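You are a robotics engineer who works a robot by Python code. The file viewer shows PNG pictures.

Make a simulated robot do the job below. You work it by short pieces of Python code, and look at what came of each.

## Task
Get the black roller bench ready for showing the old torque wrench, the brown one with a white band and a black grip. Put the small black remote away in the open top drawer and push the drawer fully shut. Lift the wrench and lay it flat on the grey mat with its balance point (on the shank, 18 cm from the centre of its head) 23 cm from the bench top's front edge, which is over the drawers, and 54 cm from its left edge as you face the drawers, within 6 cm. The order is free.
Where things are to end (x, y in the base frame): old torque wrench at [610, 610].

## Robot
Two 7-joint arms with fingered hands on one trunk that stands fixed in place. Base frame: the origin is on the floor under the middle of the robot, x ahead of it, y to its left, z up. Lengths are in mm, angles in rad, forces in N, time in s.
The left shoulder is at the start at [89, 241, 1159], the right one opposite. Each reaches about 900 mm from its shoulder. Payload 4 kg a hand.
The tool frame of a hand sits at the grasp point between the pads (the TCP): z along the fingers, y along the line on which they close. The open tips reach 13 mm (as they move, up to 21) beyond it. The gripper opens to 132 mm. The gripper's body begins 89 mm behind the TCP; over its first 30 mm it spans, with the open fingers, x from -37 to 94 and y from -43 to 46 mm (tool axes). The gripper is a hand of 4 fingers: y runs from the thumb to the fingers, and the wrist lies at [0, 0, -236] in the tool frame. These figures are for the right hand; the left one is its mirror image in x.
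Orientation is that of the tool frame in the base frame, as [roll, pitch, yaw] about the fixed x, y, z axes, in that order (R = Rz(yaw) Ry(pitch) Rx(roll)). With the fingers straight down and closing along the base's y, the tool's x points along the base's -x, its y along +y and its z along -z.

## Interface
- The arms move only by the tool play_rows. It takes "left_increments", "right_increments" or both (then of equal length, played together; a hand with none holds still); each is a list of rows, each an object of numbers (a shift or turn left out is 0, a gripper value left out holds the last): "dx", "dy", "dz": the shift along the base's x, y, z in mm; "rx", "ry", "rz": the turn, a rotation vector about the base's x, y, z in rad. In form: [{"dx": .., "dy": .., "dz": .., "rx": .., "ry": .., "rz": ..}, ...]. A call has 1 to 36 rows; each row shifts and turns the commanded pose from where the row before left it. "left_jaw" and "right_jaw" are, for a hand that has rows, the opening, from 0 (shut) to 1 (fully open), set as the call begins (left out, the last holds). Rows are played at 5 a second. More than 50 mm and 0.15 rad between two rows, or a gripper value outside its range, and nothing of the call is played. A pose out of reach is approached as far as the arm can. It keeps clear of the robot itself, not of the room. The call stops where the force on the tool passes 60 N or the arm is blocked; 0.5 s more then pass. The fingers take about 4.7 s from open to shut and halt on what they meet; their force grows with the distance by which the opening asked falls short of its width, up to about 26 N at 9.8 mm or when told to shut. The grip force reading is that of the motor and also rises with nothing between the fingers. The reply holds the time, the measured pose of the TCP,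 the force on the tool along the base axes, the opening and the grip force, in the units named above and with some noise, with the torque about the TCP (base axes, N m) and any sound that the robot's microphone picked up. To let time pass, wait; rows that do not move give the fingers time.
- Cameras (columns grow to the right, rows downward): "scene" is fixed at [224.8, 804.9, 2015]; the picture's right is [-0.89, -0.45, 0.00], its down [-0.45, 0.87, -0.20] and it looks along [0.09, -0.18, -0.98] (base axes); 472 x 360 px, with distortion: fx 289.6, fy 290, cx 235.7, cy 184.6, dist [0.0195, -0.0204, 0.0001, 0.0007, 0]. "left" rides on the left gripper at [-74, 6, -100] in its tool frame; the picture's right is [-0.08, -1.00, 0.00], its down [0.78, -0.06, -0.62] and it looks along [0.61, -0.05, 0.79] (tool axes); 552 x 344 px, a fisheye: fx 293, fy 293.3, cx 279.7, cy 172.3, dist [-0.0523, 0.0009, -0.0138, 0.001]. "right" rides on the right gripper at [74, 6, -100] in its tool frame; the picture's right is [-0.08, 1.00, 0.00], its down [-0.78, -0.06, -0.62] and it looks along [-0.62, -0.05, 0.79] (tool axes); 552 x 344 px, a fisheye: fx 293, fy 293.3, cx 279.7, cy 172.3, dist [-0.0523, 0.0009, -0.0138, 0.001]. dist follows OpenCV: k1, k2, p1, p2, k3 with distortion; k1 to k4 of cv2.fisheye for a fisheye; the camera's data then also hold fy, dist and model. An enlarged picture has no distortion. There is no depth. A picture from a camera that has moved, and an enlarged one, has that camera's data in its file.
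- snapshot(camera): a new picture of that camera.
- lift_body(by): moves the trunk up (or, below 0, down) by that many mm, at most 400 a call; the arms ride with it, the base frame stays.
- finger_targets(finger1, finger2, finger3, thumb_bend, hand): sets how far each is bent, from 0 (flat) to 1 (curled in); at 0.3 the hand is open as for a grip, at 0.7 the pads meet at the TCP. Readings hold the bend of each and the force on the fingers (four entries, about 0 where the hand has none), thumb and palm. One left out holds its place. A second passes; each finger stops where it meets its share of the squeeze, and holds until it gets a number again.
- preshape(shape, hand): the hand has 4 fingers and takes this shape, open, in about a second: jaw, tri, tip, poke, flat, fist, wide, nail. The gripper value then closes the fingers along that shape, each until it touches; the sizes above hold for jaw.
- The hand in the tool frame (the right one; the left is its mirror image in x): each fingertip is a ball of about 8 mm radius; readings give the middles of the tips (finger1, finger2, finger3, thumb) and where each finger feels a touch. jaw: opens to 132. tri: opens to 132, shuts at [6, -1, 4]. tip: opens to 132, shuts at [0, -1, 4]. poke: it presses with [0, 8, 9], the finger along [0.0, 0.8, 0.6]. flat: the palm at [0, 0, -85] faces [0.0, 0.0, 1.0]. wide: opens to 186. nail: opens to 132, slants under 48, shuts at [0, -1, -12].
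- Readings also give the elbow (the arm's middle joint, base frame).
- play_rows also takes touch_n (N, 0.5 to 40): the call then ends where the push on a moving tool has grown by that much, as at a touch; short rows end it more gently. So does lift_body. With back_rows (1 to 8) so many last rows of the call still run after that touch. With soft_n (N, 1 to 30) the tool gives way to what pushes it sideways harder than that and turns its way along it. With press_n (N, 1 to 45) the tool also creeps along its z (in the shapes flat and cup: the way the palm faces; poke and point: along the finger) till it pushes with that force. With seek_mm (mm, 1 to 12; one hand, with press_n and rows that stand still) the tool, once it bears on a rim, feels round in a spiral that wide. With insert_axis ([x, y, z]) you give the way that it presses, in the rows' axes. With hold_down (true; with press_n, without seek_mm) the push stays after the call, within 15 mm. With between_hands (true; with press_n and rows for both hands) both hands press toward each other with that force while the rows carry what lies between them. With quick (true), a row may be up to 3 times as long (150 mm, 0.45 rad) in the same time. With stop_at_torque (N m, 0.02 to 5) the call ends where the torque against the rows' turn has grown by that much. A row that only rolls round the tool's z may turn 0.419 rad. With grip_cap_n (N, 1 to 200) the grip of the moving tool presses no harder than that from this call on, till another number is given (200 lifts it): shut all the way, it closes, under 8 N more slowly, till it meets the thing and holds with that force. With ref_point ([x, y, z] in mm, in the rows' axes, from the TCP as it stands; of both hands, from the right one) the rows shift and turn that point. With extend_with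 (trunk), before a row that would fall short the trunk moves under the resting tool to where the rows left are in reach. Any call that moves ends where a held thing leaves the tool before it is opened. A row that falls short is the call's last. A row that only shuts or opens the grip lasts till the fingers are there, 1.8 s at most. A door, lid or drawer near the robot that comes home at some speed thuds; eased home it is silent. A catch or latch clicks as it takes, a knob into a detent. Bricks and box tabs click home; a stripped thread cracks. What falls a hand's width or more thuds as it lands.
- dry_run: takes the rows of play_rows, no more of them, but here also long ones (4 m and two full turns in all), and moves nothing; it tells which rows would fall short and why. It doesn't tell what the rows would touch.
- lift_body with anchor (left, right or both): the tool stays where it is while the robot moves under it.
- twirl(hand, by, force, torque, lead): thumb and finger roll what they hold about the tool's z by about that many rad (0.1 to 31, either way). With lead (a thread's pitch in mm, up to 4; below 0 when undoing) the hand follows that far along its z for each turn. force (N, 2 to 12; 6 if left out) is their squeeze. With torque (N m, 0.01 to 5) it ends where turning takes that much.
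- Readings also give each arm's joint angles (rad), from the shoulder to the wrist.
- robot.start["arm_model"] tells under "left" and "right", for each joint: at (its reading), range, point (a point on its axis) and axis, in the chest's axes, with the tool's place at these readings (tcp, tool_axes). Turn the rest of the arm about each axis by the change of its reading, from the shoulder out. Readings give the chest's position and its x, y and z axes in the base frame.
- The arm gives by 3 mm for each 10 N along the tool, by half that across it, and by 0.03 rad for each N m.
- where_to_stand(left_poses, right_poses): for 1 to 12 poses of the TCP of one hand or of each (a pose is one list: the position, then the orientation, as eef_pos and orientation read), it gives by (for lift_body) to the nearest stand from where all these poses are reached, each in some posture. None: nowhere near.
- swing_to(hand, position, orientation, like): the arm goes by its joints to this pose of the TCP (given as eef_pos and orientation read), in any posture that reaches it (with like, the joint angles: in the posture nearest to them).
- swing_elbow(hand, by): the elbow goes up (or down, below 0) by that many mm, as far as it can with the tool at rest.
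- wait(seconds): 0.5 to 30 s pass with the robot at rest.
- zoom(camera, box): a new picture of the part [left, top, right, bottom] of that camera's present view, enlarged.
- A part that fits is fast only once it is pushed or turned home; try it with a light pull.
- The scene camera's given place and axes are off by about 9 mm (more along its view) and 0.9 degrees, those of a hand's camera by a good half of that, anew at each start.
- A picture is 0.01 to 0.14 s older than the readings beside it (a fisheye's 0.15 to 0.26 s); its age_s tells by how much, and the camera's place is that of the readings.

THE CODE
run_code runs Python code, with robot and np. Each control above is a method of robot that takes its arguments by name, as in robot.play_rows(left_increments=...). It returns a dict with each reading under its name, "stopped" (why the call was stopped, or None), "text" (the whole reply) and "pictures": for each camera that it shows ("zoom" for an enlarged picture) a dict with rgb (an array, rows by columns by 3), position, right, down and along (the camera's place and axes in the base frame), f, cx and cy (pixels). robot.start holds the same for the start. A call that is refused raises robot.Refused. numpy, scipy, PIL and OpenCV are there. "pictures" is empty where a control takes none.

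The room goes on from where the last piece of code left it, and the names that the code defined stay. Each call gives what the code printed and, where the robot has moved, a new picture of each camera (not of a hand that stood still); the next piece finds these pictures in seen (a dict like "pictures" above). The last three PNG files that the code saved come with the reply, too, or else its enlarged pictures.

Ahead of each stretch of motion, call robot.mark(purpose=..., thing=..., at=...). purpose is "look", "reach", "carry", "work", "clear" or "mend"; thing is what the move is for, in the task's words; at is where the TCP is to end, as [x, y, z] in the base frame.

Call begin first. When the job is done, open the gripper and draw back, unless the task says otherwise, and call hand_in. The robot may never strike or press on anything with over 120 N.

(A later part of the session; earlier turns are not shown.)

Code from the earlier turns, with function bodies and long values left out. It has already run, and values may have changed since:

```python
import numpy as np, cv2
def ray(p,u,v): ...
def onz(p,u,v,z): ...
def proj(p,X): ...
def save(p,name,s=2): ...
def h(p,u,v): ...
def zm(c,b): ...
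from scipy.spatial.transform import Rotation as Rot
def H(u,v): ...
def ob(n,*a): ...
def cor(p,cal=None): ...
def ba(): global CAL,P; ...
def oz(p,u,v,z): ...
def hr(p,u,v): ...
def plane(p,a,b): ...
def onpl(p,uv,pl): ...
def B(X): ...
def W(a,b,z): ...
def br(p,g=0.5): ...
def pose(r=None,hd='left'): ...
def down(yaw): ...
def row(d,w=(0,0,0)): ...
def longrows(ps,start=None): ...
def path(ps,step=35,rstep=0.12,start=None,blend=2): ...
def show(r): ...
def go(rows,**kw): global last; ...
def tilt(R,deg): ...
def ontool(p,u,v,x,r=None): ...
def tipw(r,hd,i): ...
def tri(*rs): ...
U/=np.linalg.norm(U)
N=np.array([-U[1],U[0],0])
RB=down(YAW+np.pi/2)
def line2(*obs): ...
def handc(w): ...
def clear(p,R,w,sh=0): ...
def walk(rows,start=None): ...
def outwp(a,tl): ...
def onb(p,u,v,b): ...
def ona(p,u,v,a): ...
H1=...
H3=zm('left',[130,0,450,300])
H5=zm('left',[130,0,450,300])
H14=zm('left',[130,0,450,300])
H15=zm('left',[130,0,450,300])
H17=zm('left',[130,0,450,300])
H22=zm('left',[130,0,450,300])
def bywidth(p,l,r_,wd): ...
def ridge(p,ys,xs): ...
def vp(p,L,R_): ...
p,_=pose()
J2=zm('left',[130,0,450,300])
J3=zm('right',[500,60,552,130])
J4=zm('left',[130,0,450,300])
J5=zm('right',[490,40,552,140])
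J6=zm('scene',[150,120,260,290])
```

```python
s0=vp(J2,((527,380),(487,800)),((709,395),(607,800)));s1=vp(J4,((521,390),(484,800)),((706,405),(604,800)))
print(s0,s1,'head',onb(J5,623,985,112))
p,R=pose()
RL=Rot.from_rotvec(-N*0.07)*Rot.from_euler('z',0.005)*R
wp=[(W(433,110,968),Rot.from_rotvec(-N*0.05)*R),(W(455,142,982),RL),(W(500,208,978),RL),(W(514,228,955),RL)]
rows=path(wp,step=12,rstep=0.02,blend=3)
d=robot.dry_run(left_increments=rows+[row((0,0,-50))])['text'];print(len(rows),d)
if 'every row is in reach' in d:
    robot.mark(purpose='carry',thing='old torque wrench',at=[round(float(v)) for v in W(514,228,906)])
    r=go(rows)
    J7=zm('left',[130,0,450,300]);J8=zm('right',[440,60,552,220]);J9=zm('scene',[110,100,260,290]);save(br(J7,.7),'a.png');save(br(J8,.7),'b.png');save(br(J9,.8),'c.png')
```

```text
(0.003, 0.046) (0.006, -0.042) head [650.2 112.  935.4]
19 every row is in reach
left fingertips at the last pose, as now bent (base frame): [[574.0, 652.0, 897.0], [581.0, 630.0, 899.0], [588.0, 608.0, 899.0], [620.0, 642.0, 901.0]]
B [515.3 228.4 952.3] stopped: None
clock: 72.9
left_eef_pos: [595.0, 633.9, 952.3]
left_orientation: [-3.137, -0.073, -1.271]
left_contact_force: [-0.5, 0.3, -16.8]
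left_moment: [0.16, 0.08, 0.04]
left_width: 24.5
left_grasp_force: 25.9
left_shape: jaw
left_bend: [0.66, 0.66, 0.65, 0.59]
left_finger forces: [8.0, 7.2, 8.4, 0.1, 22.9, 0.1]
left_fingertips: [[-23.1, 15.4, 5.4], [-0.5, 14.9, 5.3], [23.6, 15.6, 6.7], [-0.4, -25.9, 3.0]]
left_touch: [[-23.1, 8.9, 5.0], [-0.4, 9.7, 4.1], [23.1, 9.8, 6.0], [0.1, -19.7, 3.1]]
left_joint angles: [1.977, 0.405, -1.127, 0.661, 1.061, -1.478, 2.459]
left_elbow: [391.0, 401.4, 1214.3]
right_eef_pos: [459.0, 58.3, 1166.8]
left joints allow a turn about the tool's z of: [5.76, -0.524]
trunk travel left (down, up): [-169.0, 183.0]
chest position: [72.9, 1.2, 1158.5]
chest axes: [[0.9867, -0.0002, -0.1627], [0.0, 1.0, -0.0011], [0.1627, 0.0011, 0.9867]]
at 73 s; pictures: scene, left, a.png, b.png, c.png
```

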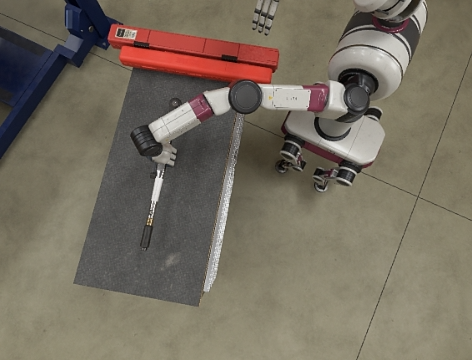

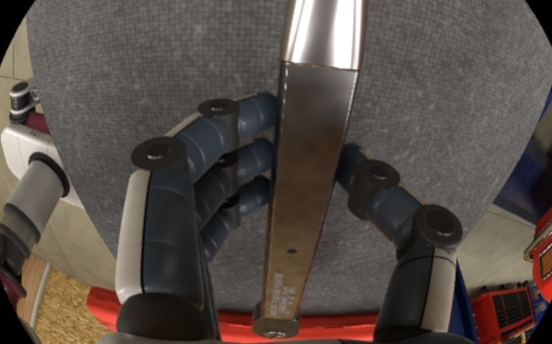

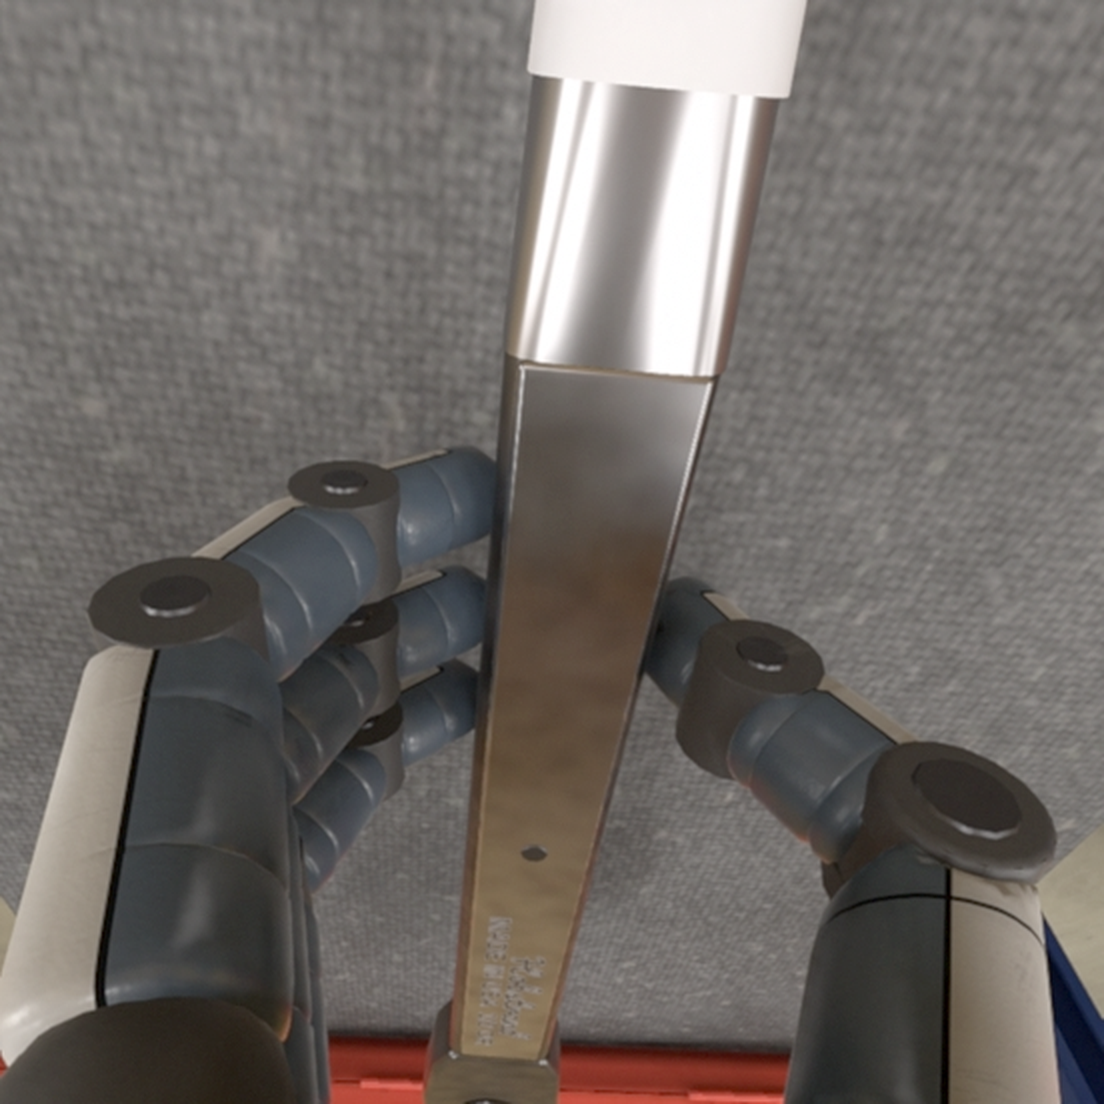

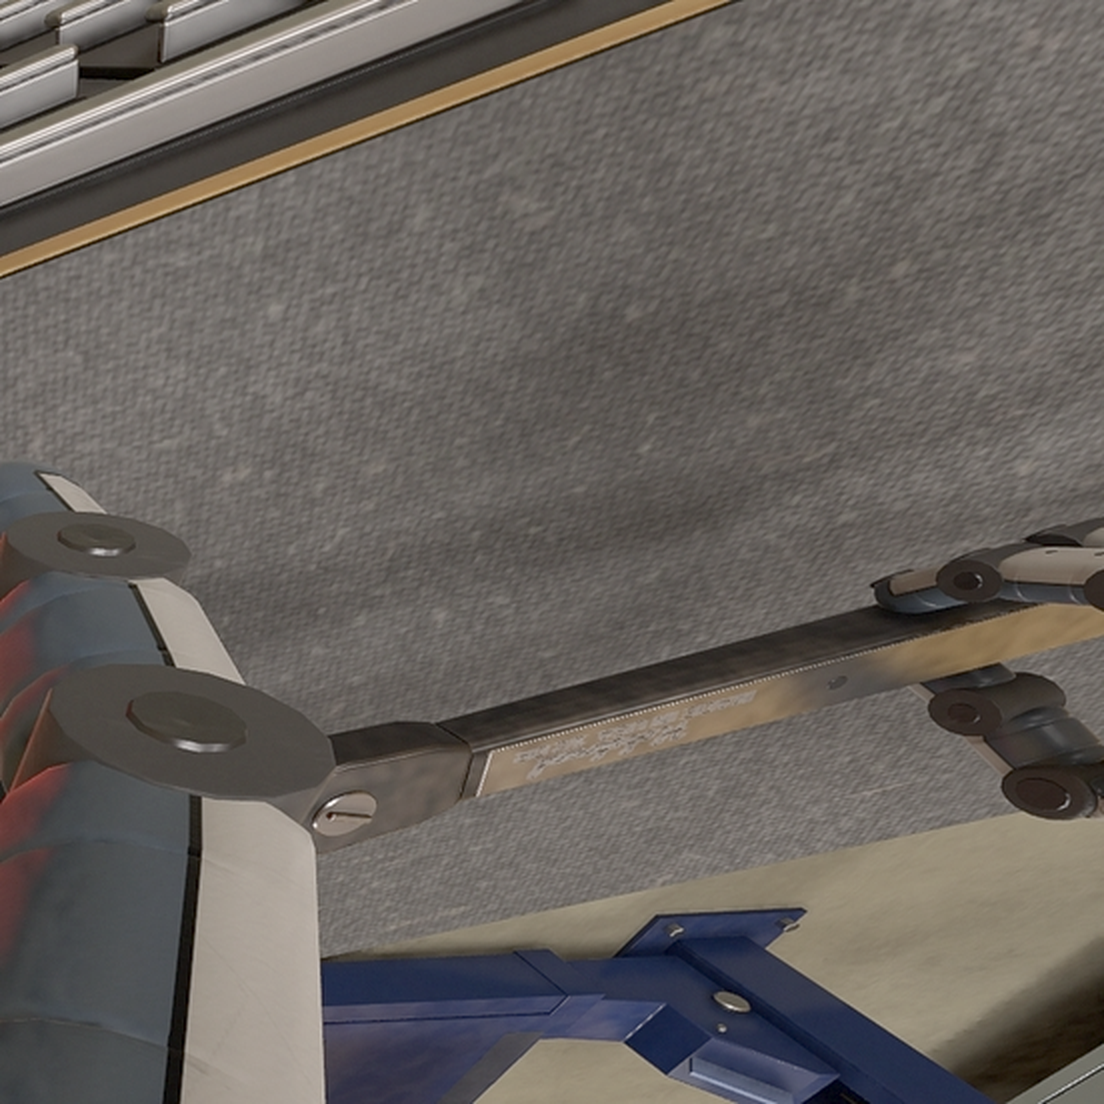

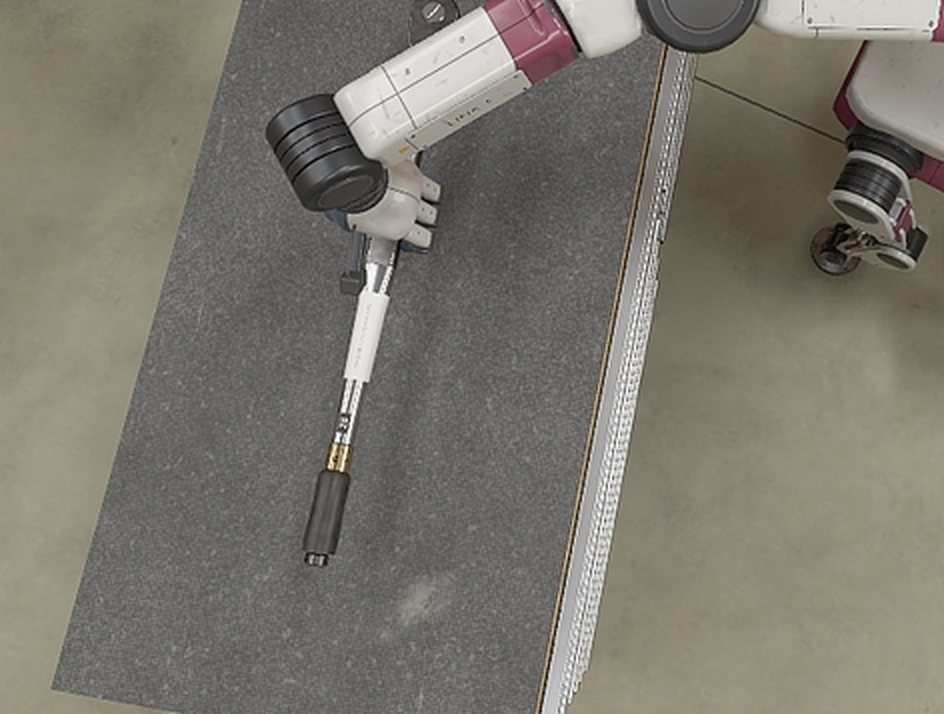

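```python
r=go([row((0,0,-5))]*8+[row((0,0,-2.5))]*6,touch_n=13)
K1=zm('left',[130,0,450,300]);K2=zm('right',[440,60,552,220]);save(br(K1,.7),'a.png');save(br(K2,.7),'b.png')
```

```text
B [515.8 230.2 905.6] stopped: stopped in row 14 (left hand): the force on the tool changed by as much as was asked; the commanded pose now lies on the row's line, as far along as the tool got
clock: 76.5
left_eef_pos: [596.8, 633.9, 905.6]
left_orientation: [-3.135, -0.071, -1.272]
left_contact_force: [0.8, -1.1, -10.4]
left_moment: [0.09, 0.08, -0.01]
left_width: 24.7
left_grasp_force: 25.8
left_shape: jaw
left_bend: [0.66, 0.66, 0.66, 0.59]
left_finger forces: [8.3, 7.1, 9.0, 0.0, 24.5, 0.0]
left_fingertips: [[-22.4, 14.3, 5.8], [-0.5, 14.9, 5.3], [23.6, 15.6, 6.7], [0.0, -26.6, 3.2]]
left_touch: [[-22.5, 9.3, 4.8], [-0.5, 9.1, 3.9], [23.0, 9.4, 5.3], [0.2, -19.4, 3.0]]
left_joint angles: [1.908, 0.412, -1.068, 0.674, 1.072, -1.4, 2.445]
left_elbow: [392.3, 403.6, 1195.3]
right_eef_pos: [458.9, 57.9, 1166.6]
left joints allow a turn about the tool's z of: [5.76, -0.524]
trunk travel left (down, up): [-169.0, 183.0]
chest position: [72.9, 0.8, 1158.3]
chest axes: [[0.9866, -0.0001, -0.1632], [0.0, 1.0, -0.0008], [0.1632, 0.0008, 0.9866]]
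stopped in row 14 (left hand): the force on the tool changed by as much as was asked; the commanded pose now lies on the row's line, as far along as the tool got
at 76 s; pictures: scene, left, a.png, b.png
```

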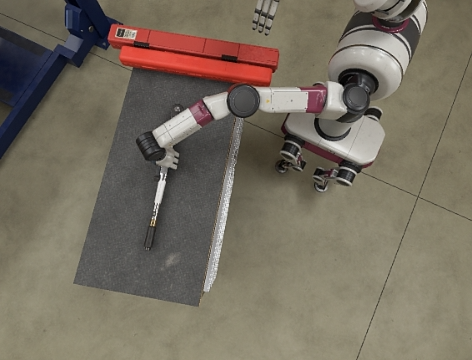

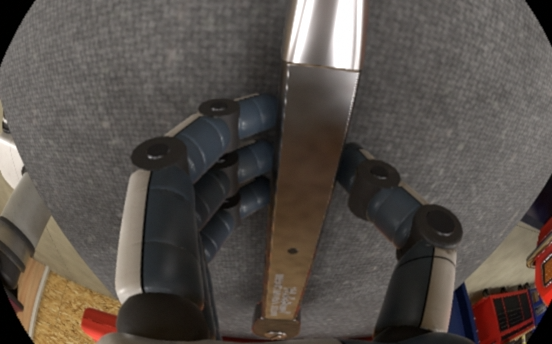

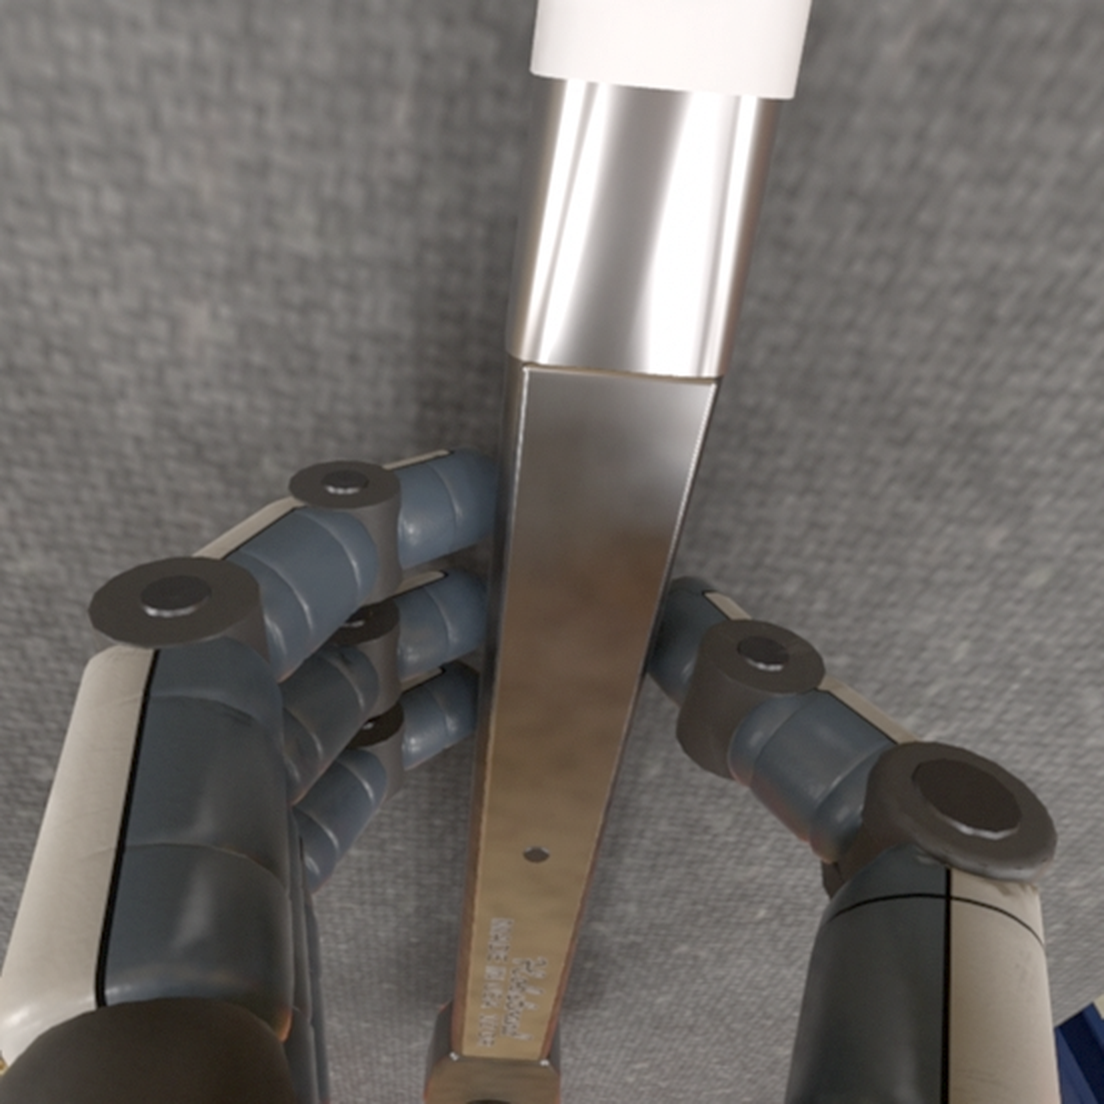

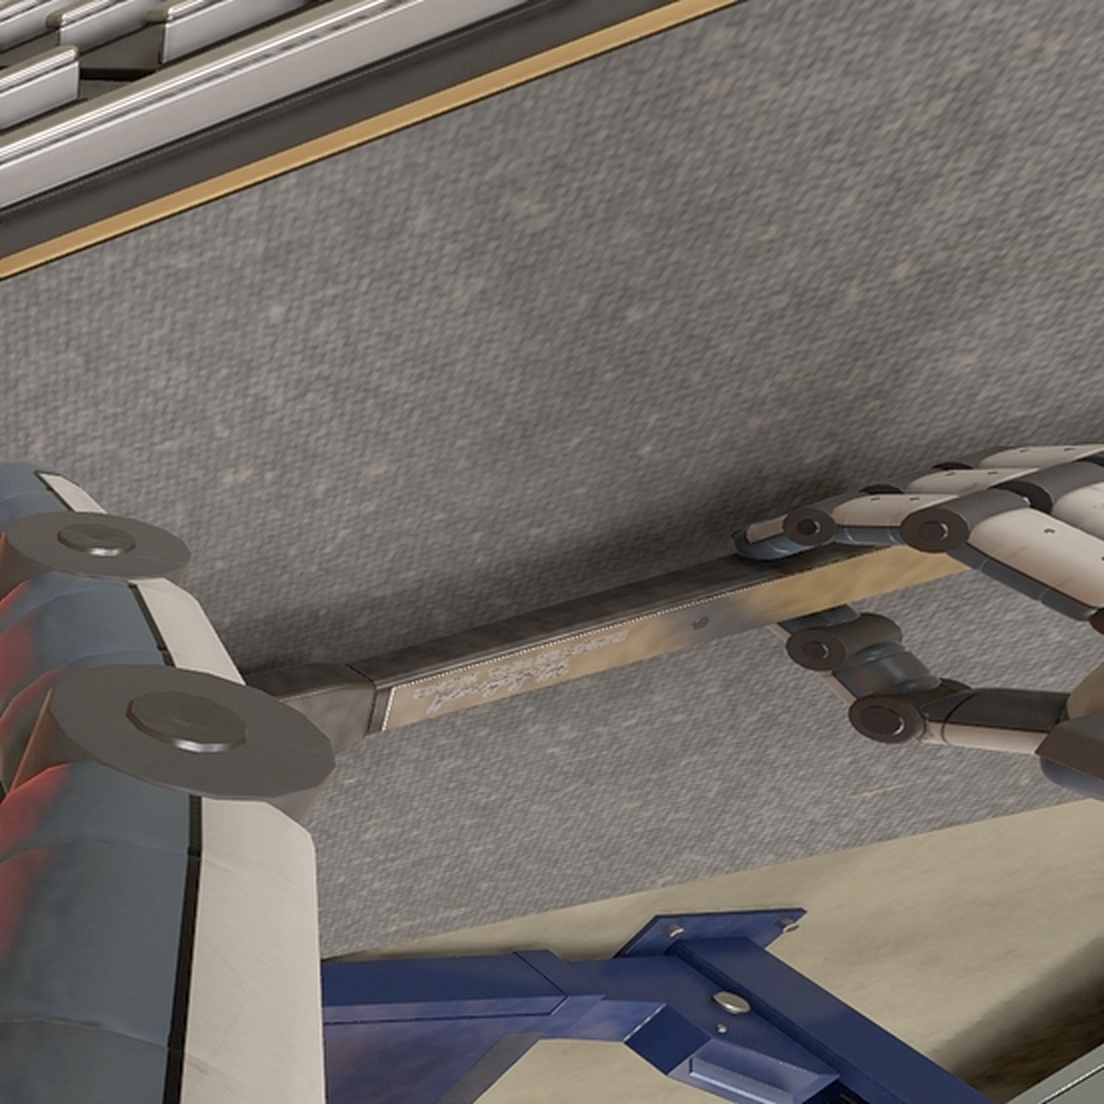

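```python
p,R=pose()
pre=[row((0,0,-1.5)),row((0,0,0)),row((0,0,0)),row((0,0,3))]
st=list(walk(pre))[-1]
END=np.array([390,540,1100.])
rows=pre+path([(st[0]+[0,0,50],R),(END,RB)],step=26,start=st,blend=2)
d=robot.dry_run(left_increments=rows)['text'];print(len(rows),d)
if 'every row is in reach' in d:
    robot.mark(purpose='clear',thing='old torque wrench',at=[390,540,1100])
    r=go(rows,left_jaw=1.0)
    K3=zm('scene',[60,20,300,320]);K4=zm('scene',[130,90,220,260]);K5=zm('scene',[185,270,225,310])
    save(br(K3,.8),'a.png');save(br(K4,.8),'b.png');save(br(K5,.7),'c.png')
```

```text
19 every row is in reach
left fingertips at the last pose, as now bent (base frame): [[368.0, 559.0, 1093.0], [374.0, 536.0, 1093.0], [380.0, 514.0, 1092.0], [414.0, 549.0, 1095.0]]
B [ 547.2    2.8 1097.4] stopped: None
clock: 81.3
left_eef_pos: [387.8, 539.0, 1097.4]
left_orientation: [3.137, 0.005, -1.281]
left_contact_force: [-0.8, 0.3, -0.7]
left_moment: [-0.02, -0.02, -0.02]
left_width: 131.7
left_grasp_force: 0.1
left_shape: jaw
left_bend: [0.3, 0.3, 0.3, 0.3]
left_finger forces: [0.1, 0.1, 0.0, 0.0, 0.0, 0.1]
left_fingertips: [[-23.1, 73.7, 5.1], [-0.3, 73.4, 5.0], [23.3, 73.8, 4.6], [0.3, -75.3, 3.6]]
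left_joint angles: [2.494, -0.127, -1.353, 1.806, 0.836, -1.335, 1.93]
left_elbow: [343.9, 225.7, 1386.7]
right_eef_pos: [456.8, 57.1, 1166.3]
left joints allow a turn about the tool's z of: [5.411, -1.222]
trunk travel left (down, up): [-169.0, 183.0]
chest position: [72.5, -0.1, 1157.6]
chest axes: [[0.9868, 0.0, -0.1618], [0.0, 1.0, -0.0002], [0.1618, 0.0002, 0.9868]]
at 81 s; pictures: scene, left, a.png, b.png, c.png
```

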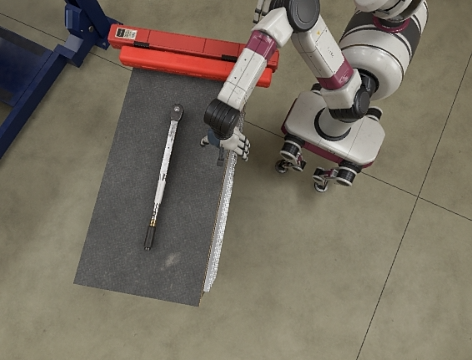

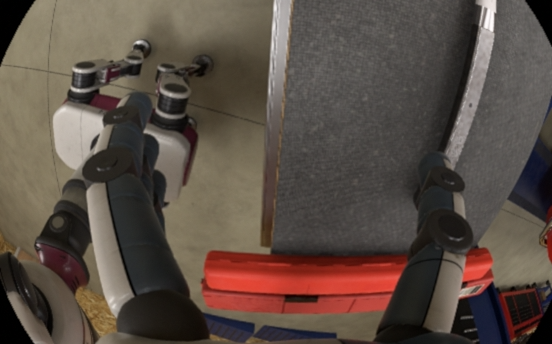

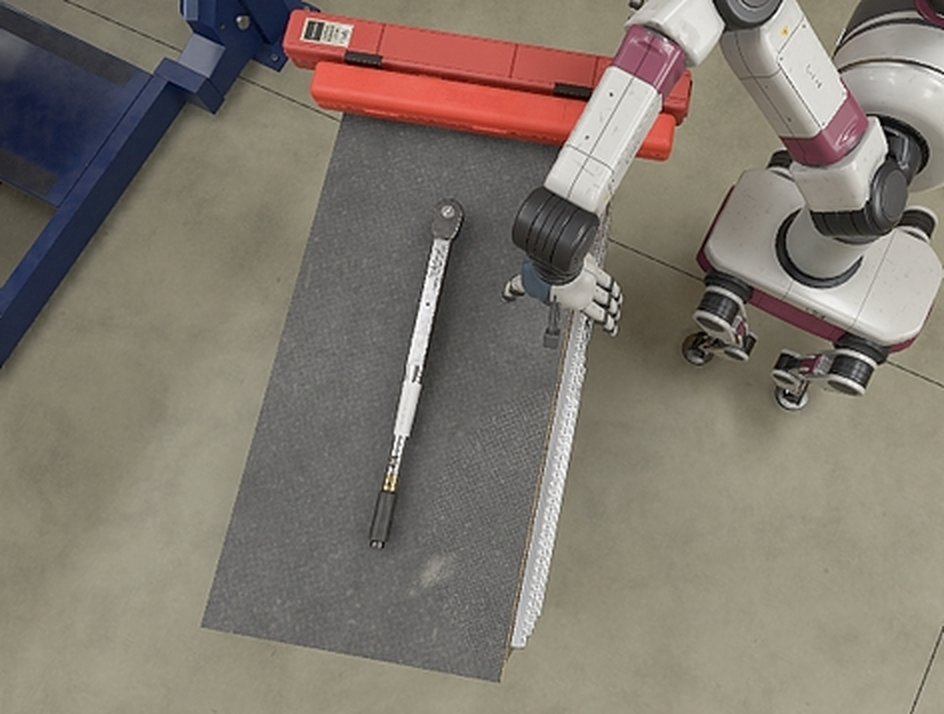

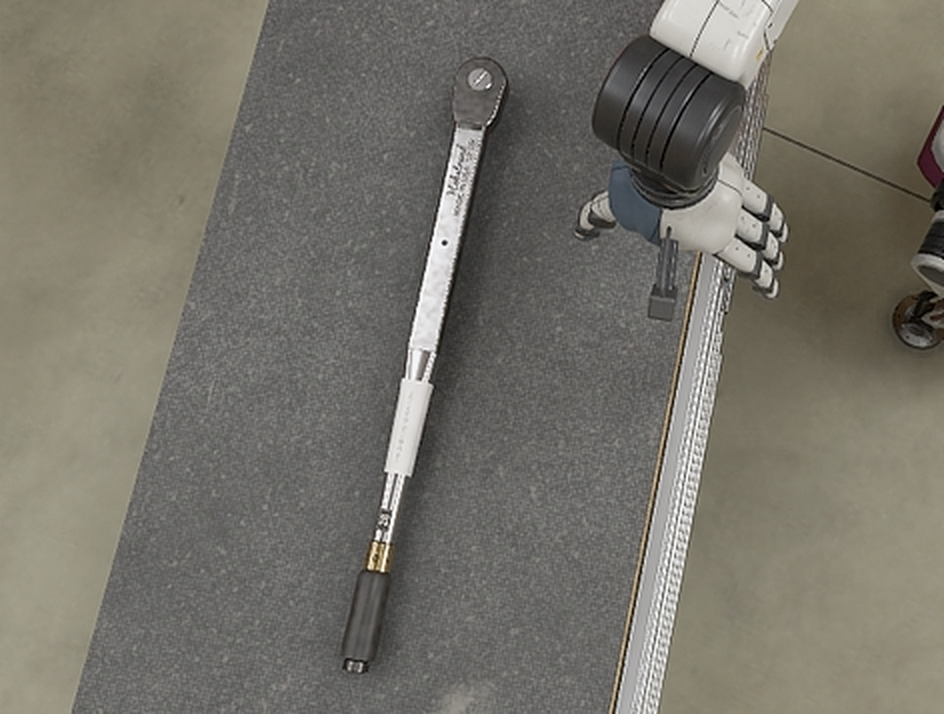

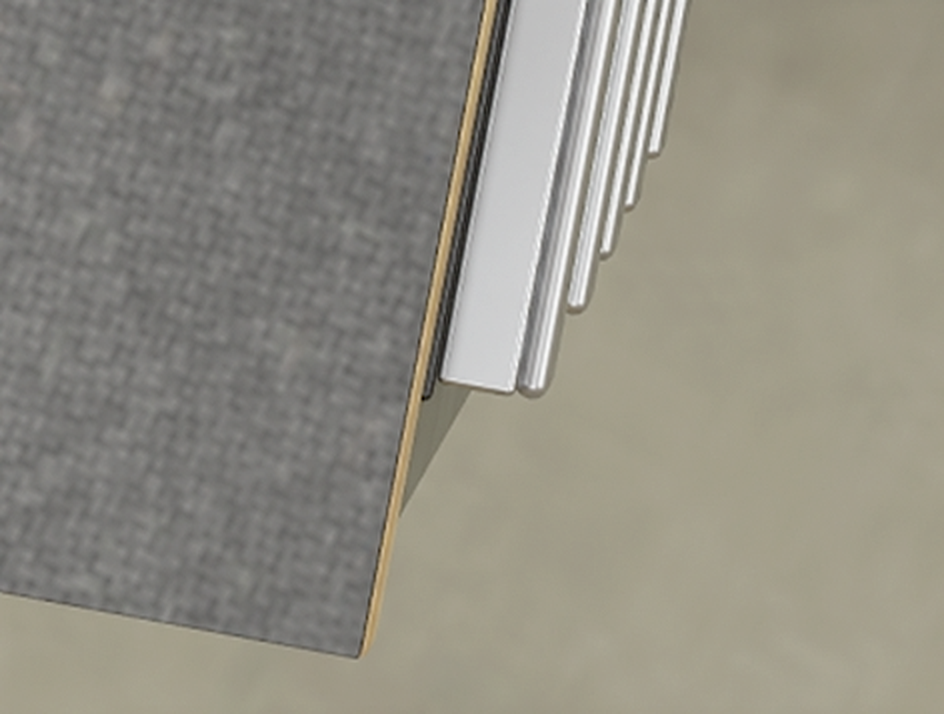

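```python
hd=oz(K4,480,79,922);e=oz(K4,384,520,909);ax=(e-hd)/np.linalg.norm(e-hd);c=B(oz(K5,362,658,877))
for L in (180,210):
    b=hd+ax*L;print(L,b.round(),(B(b)-c)[:2],np.linalg.norm(b[:2]-[610,610]).round())
print('label on red case',oz(K3,305,17,942).round(),P['lab1'].round())
```

```text
180 [613. 599. 917.] [550.3 235.5] 12.0
210 [604. 627. 916.] [520.3 235.1] 18.0
label on red case [1064.  225.  942.] [1058.  226.  944.]
at 81 s; pictures: none, as the robot has not moved
```

Request:
hand_in()

```text
Handed in.
```

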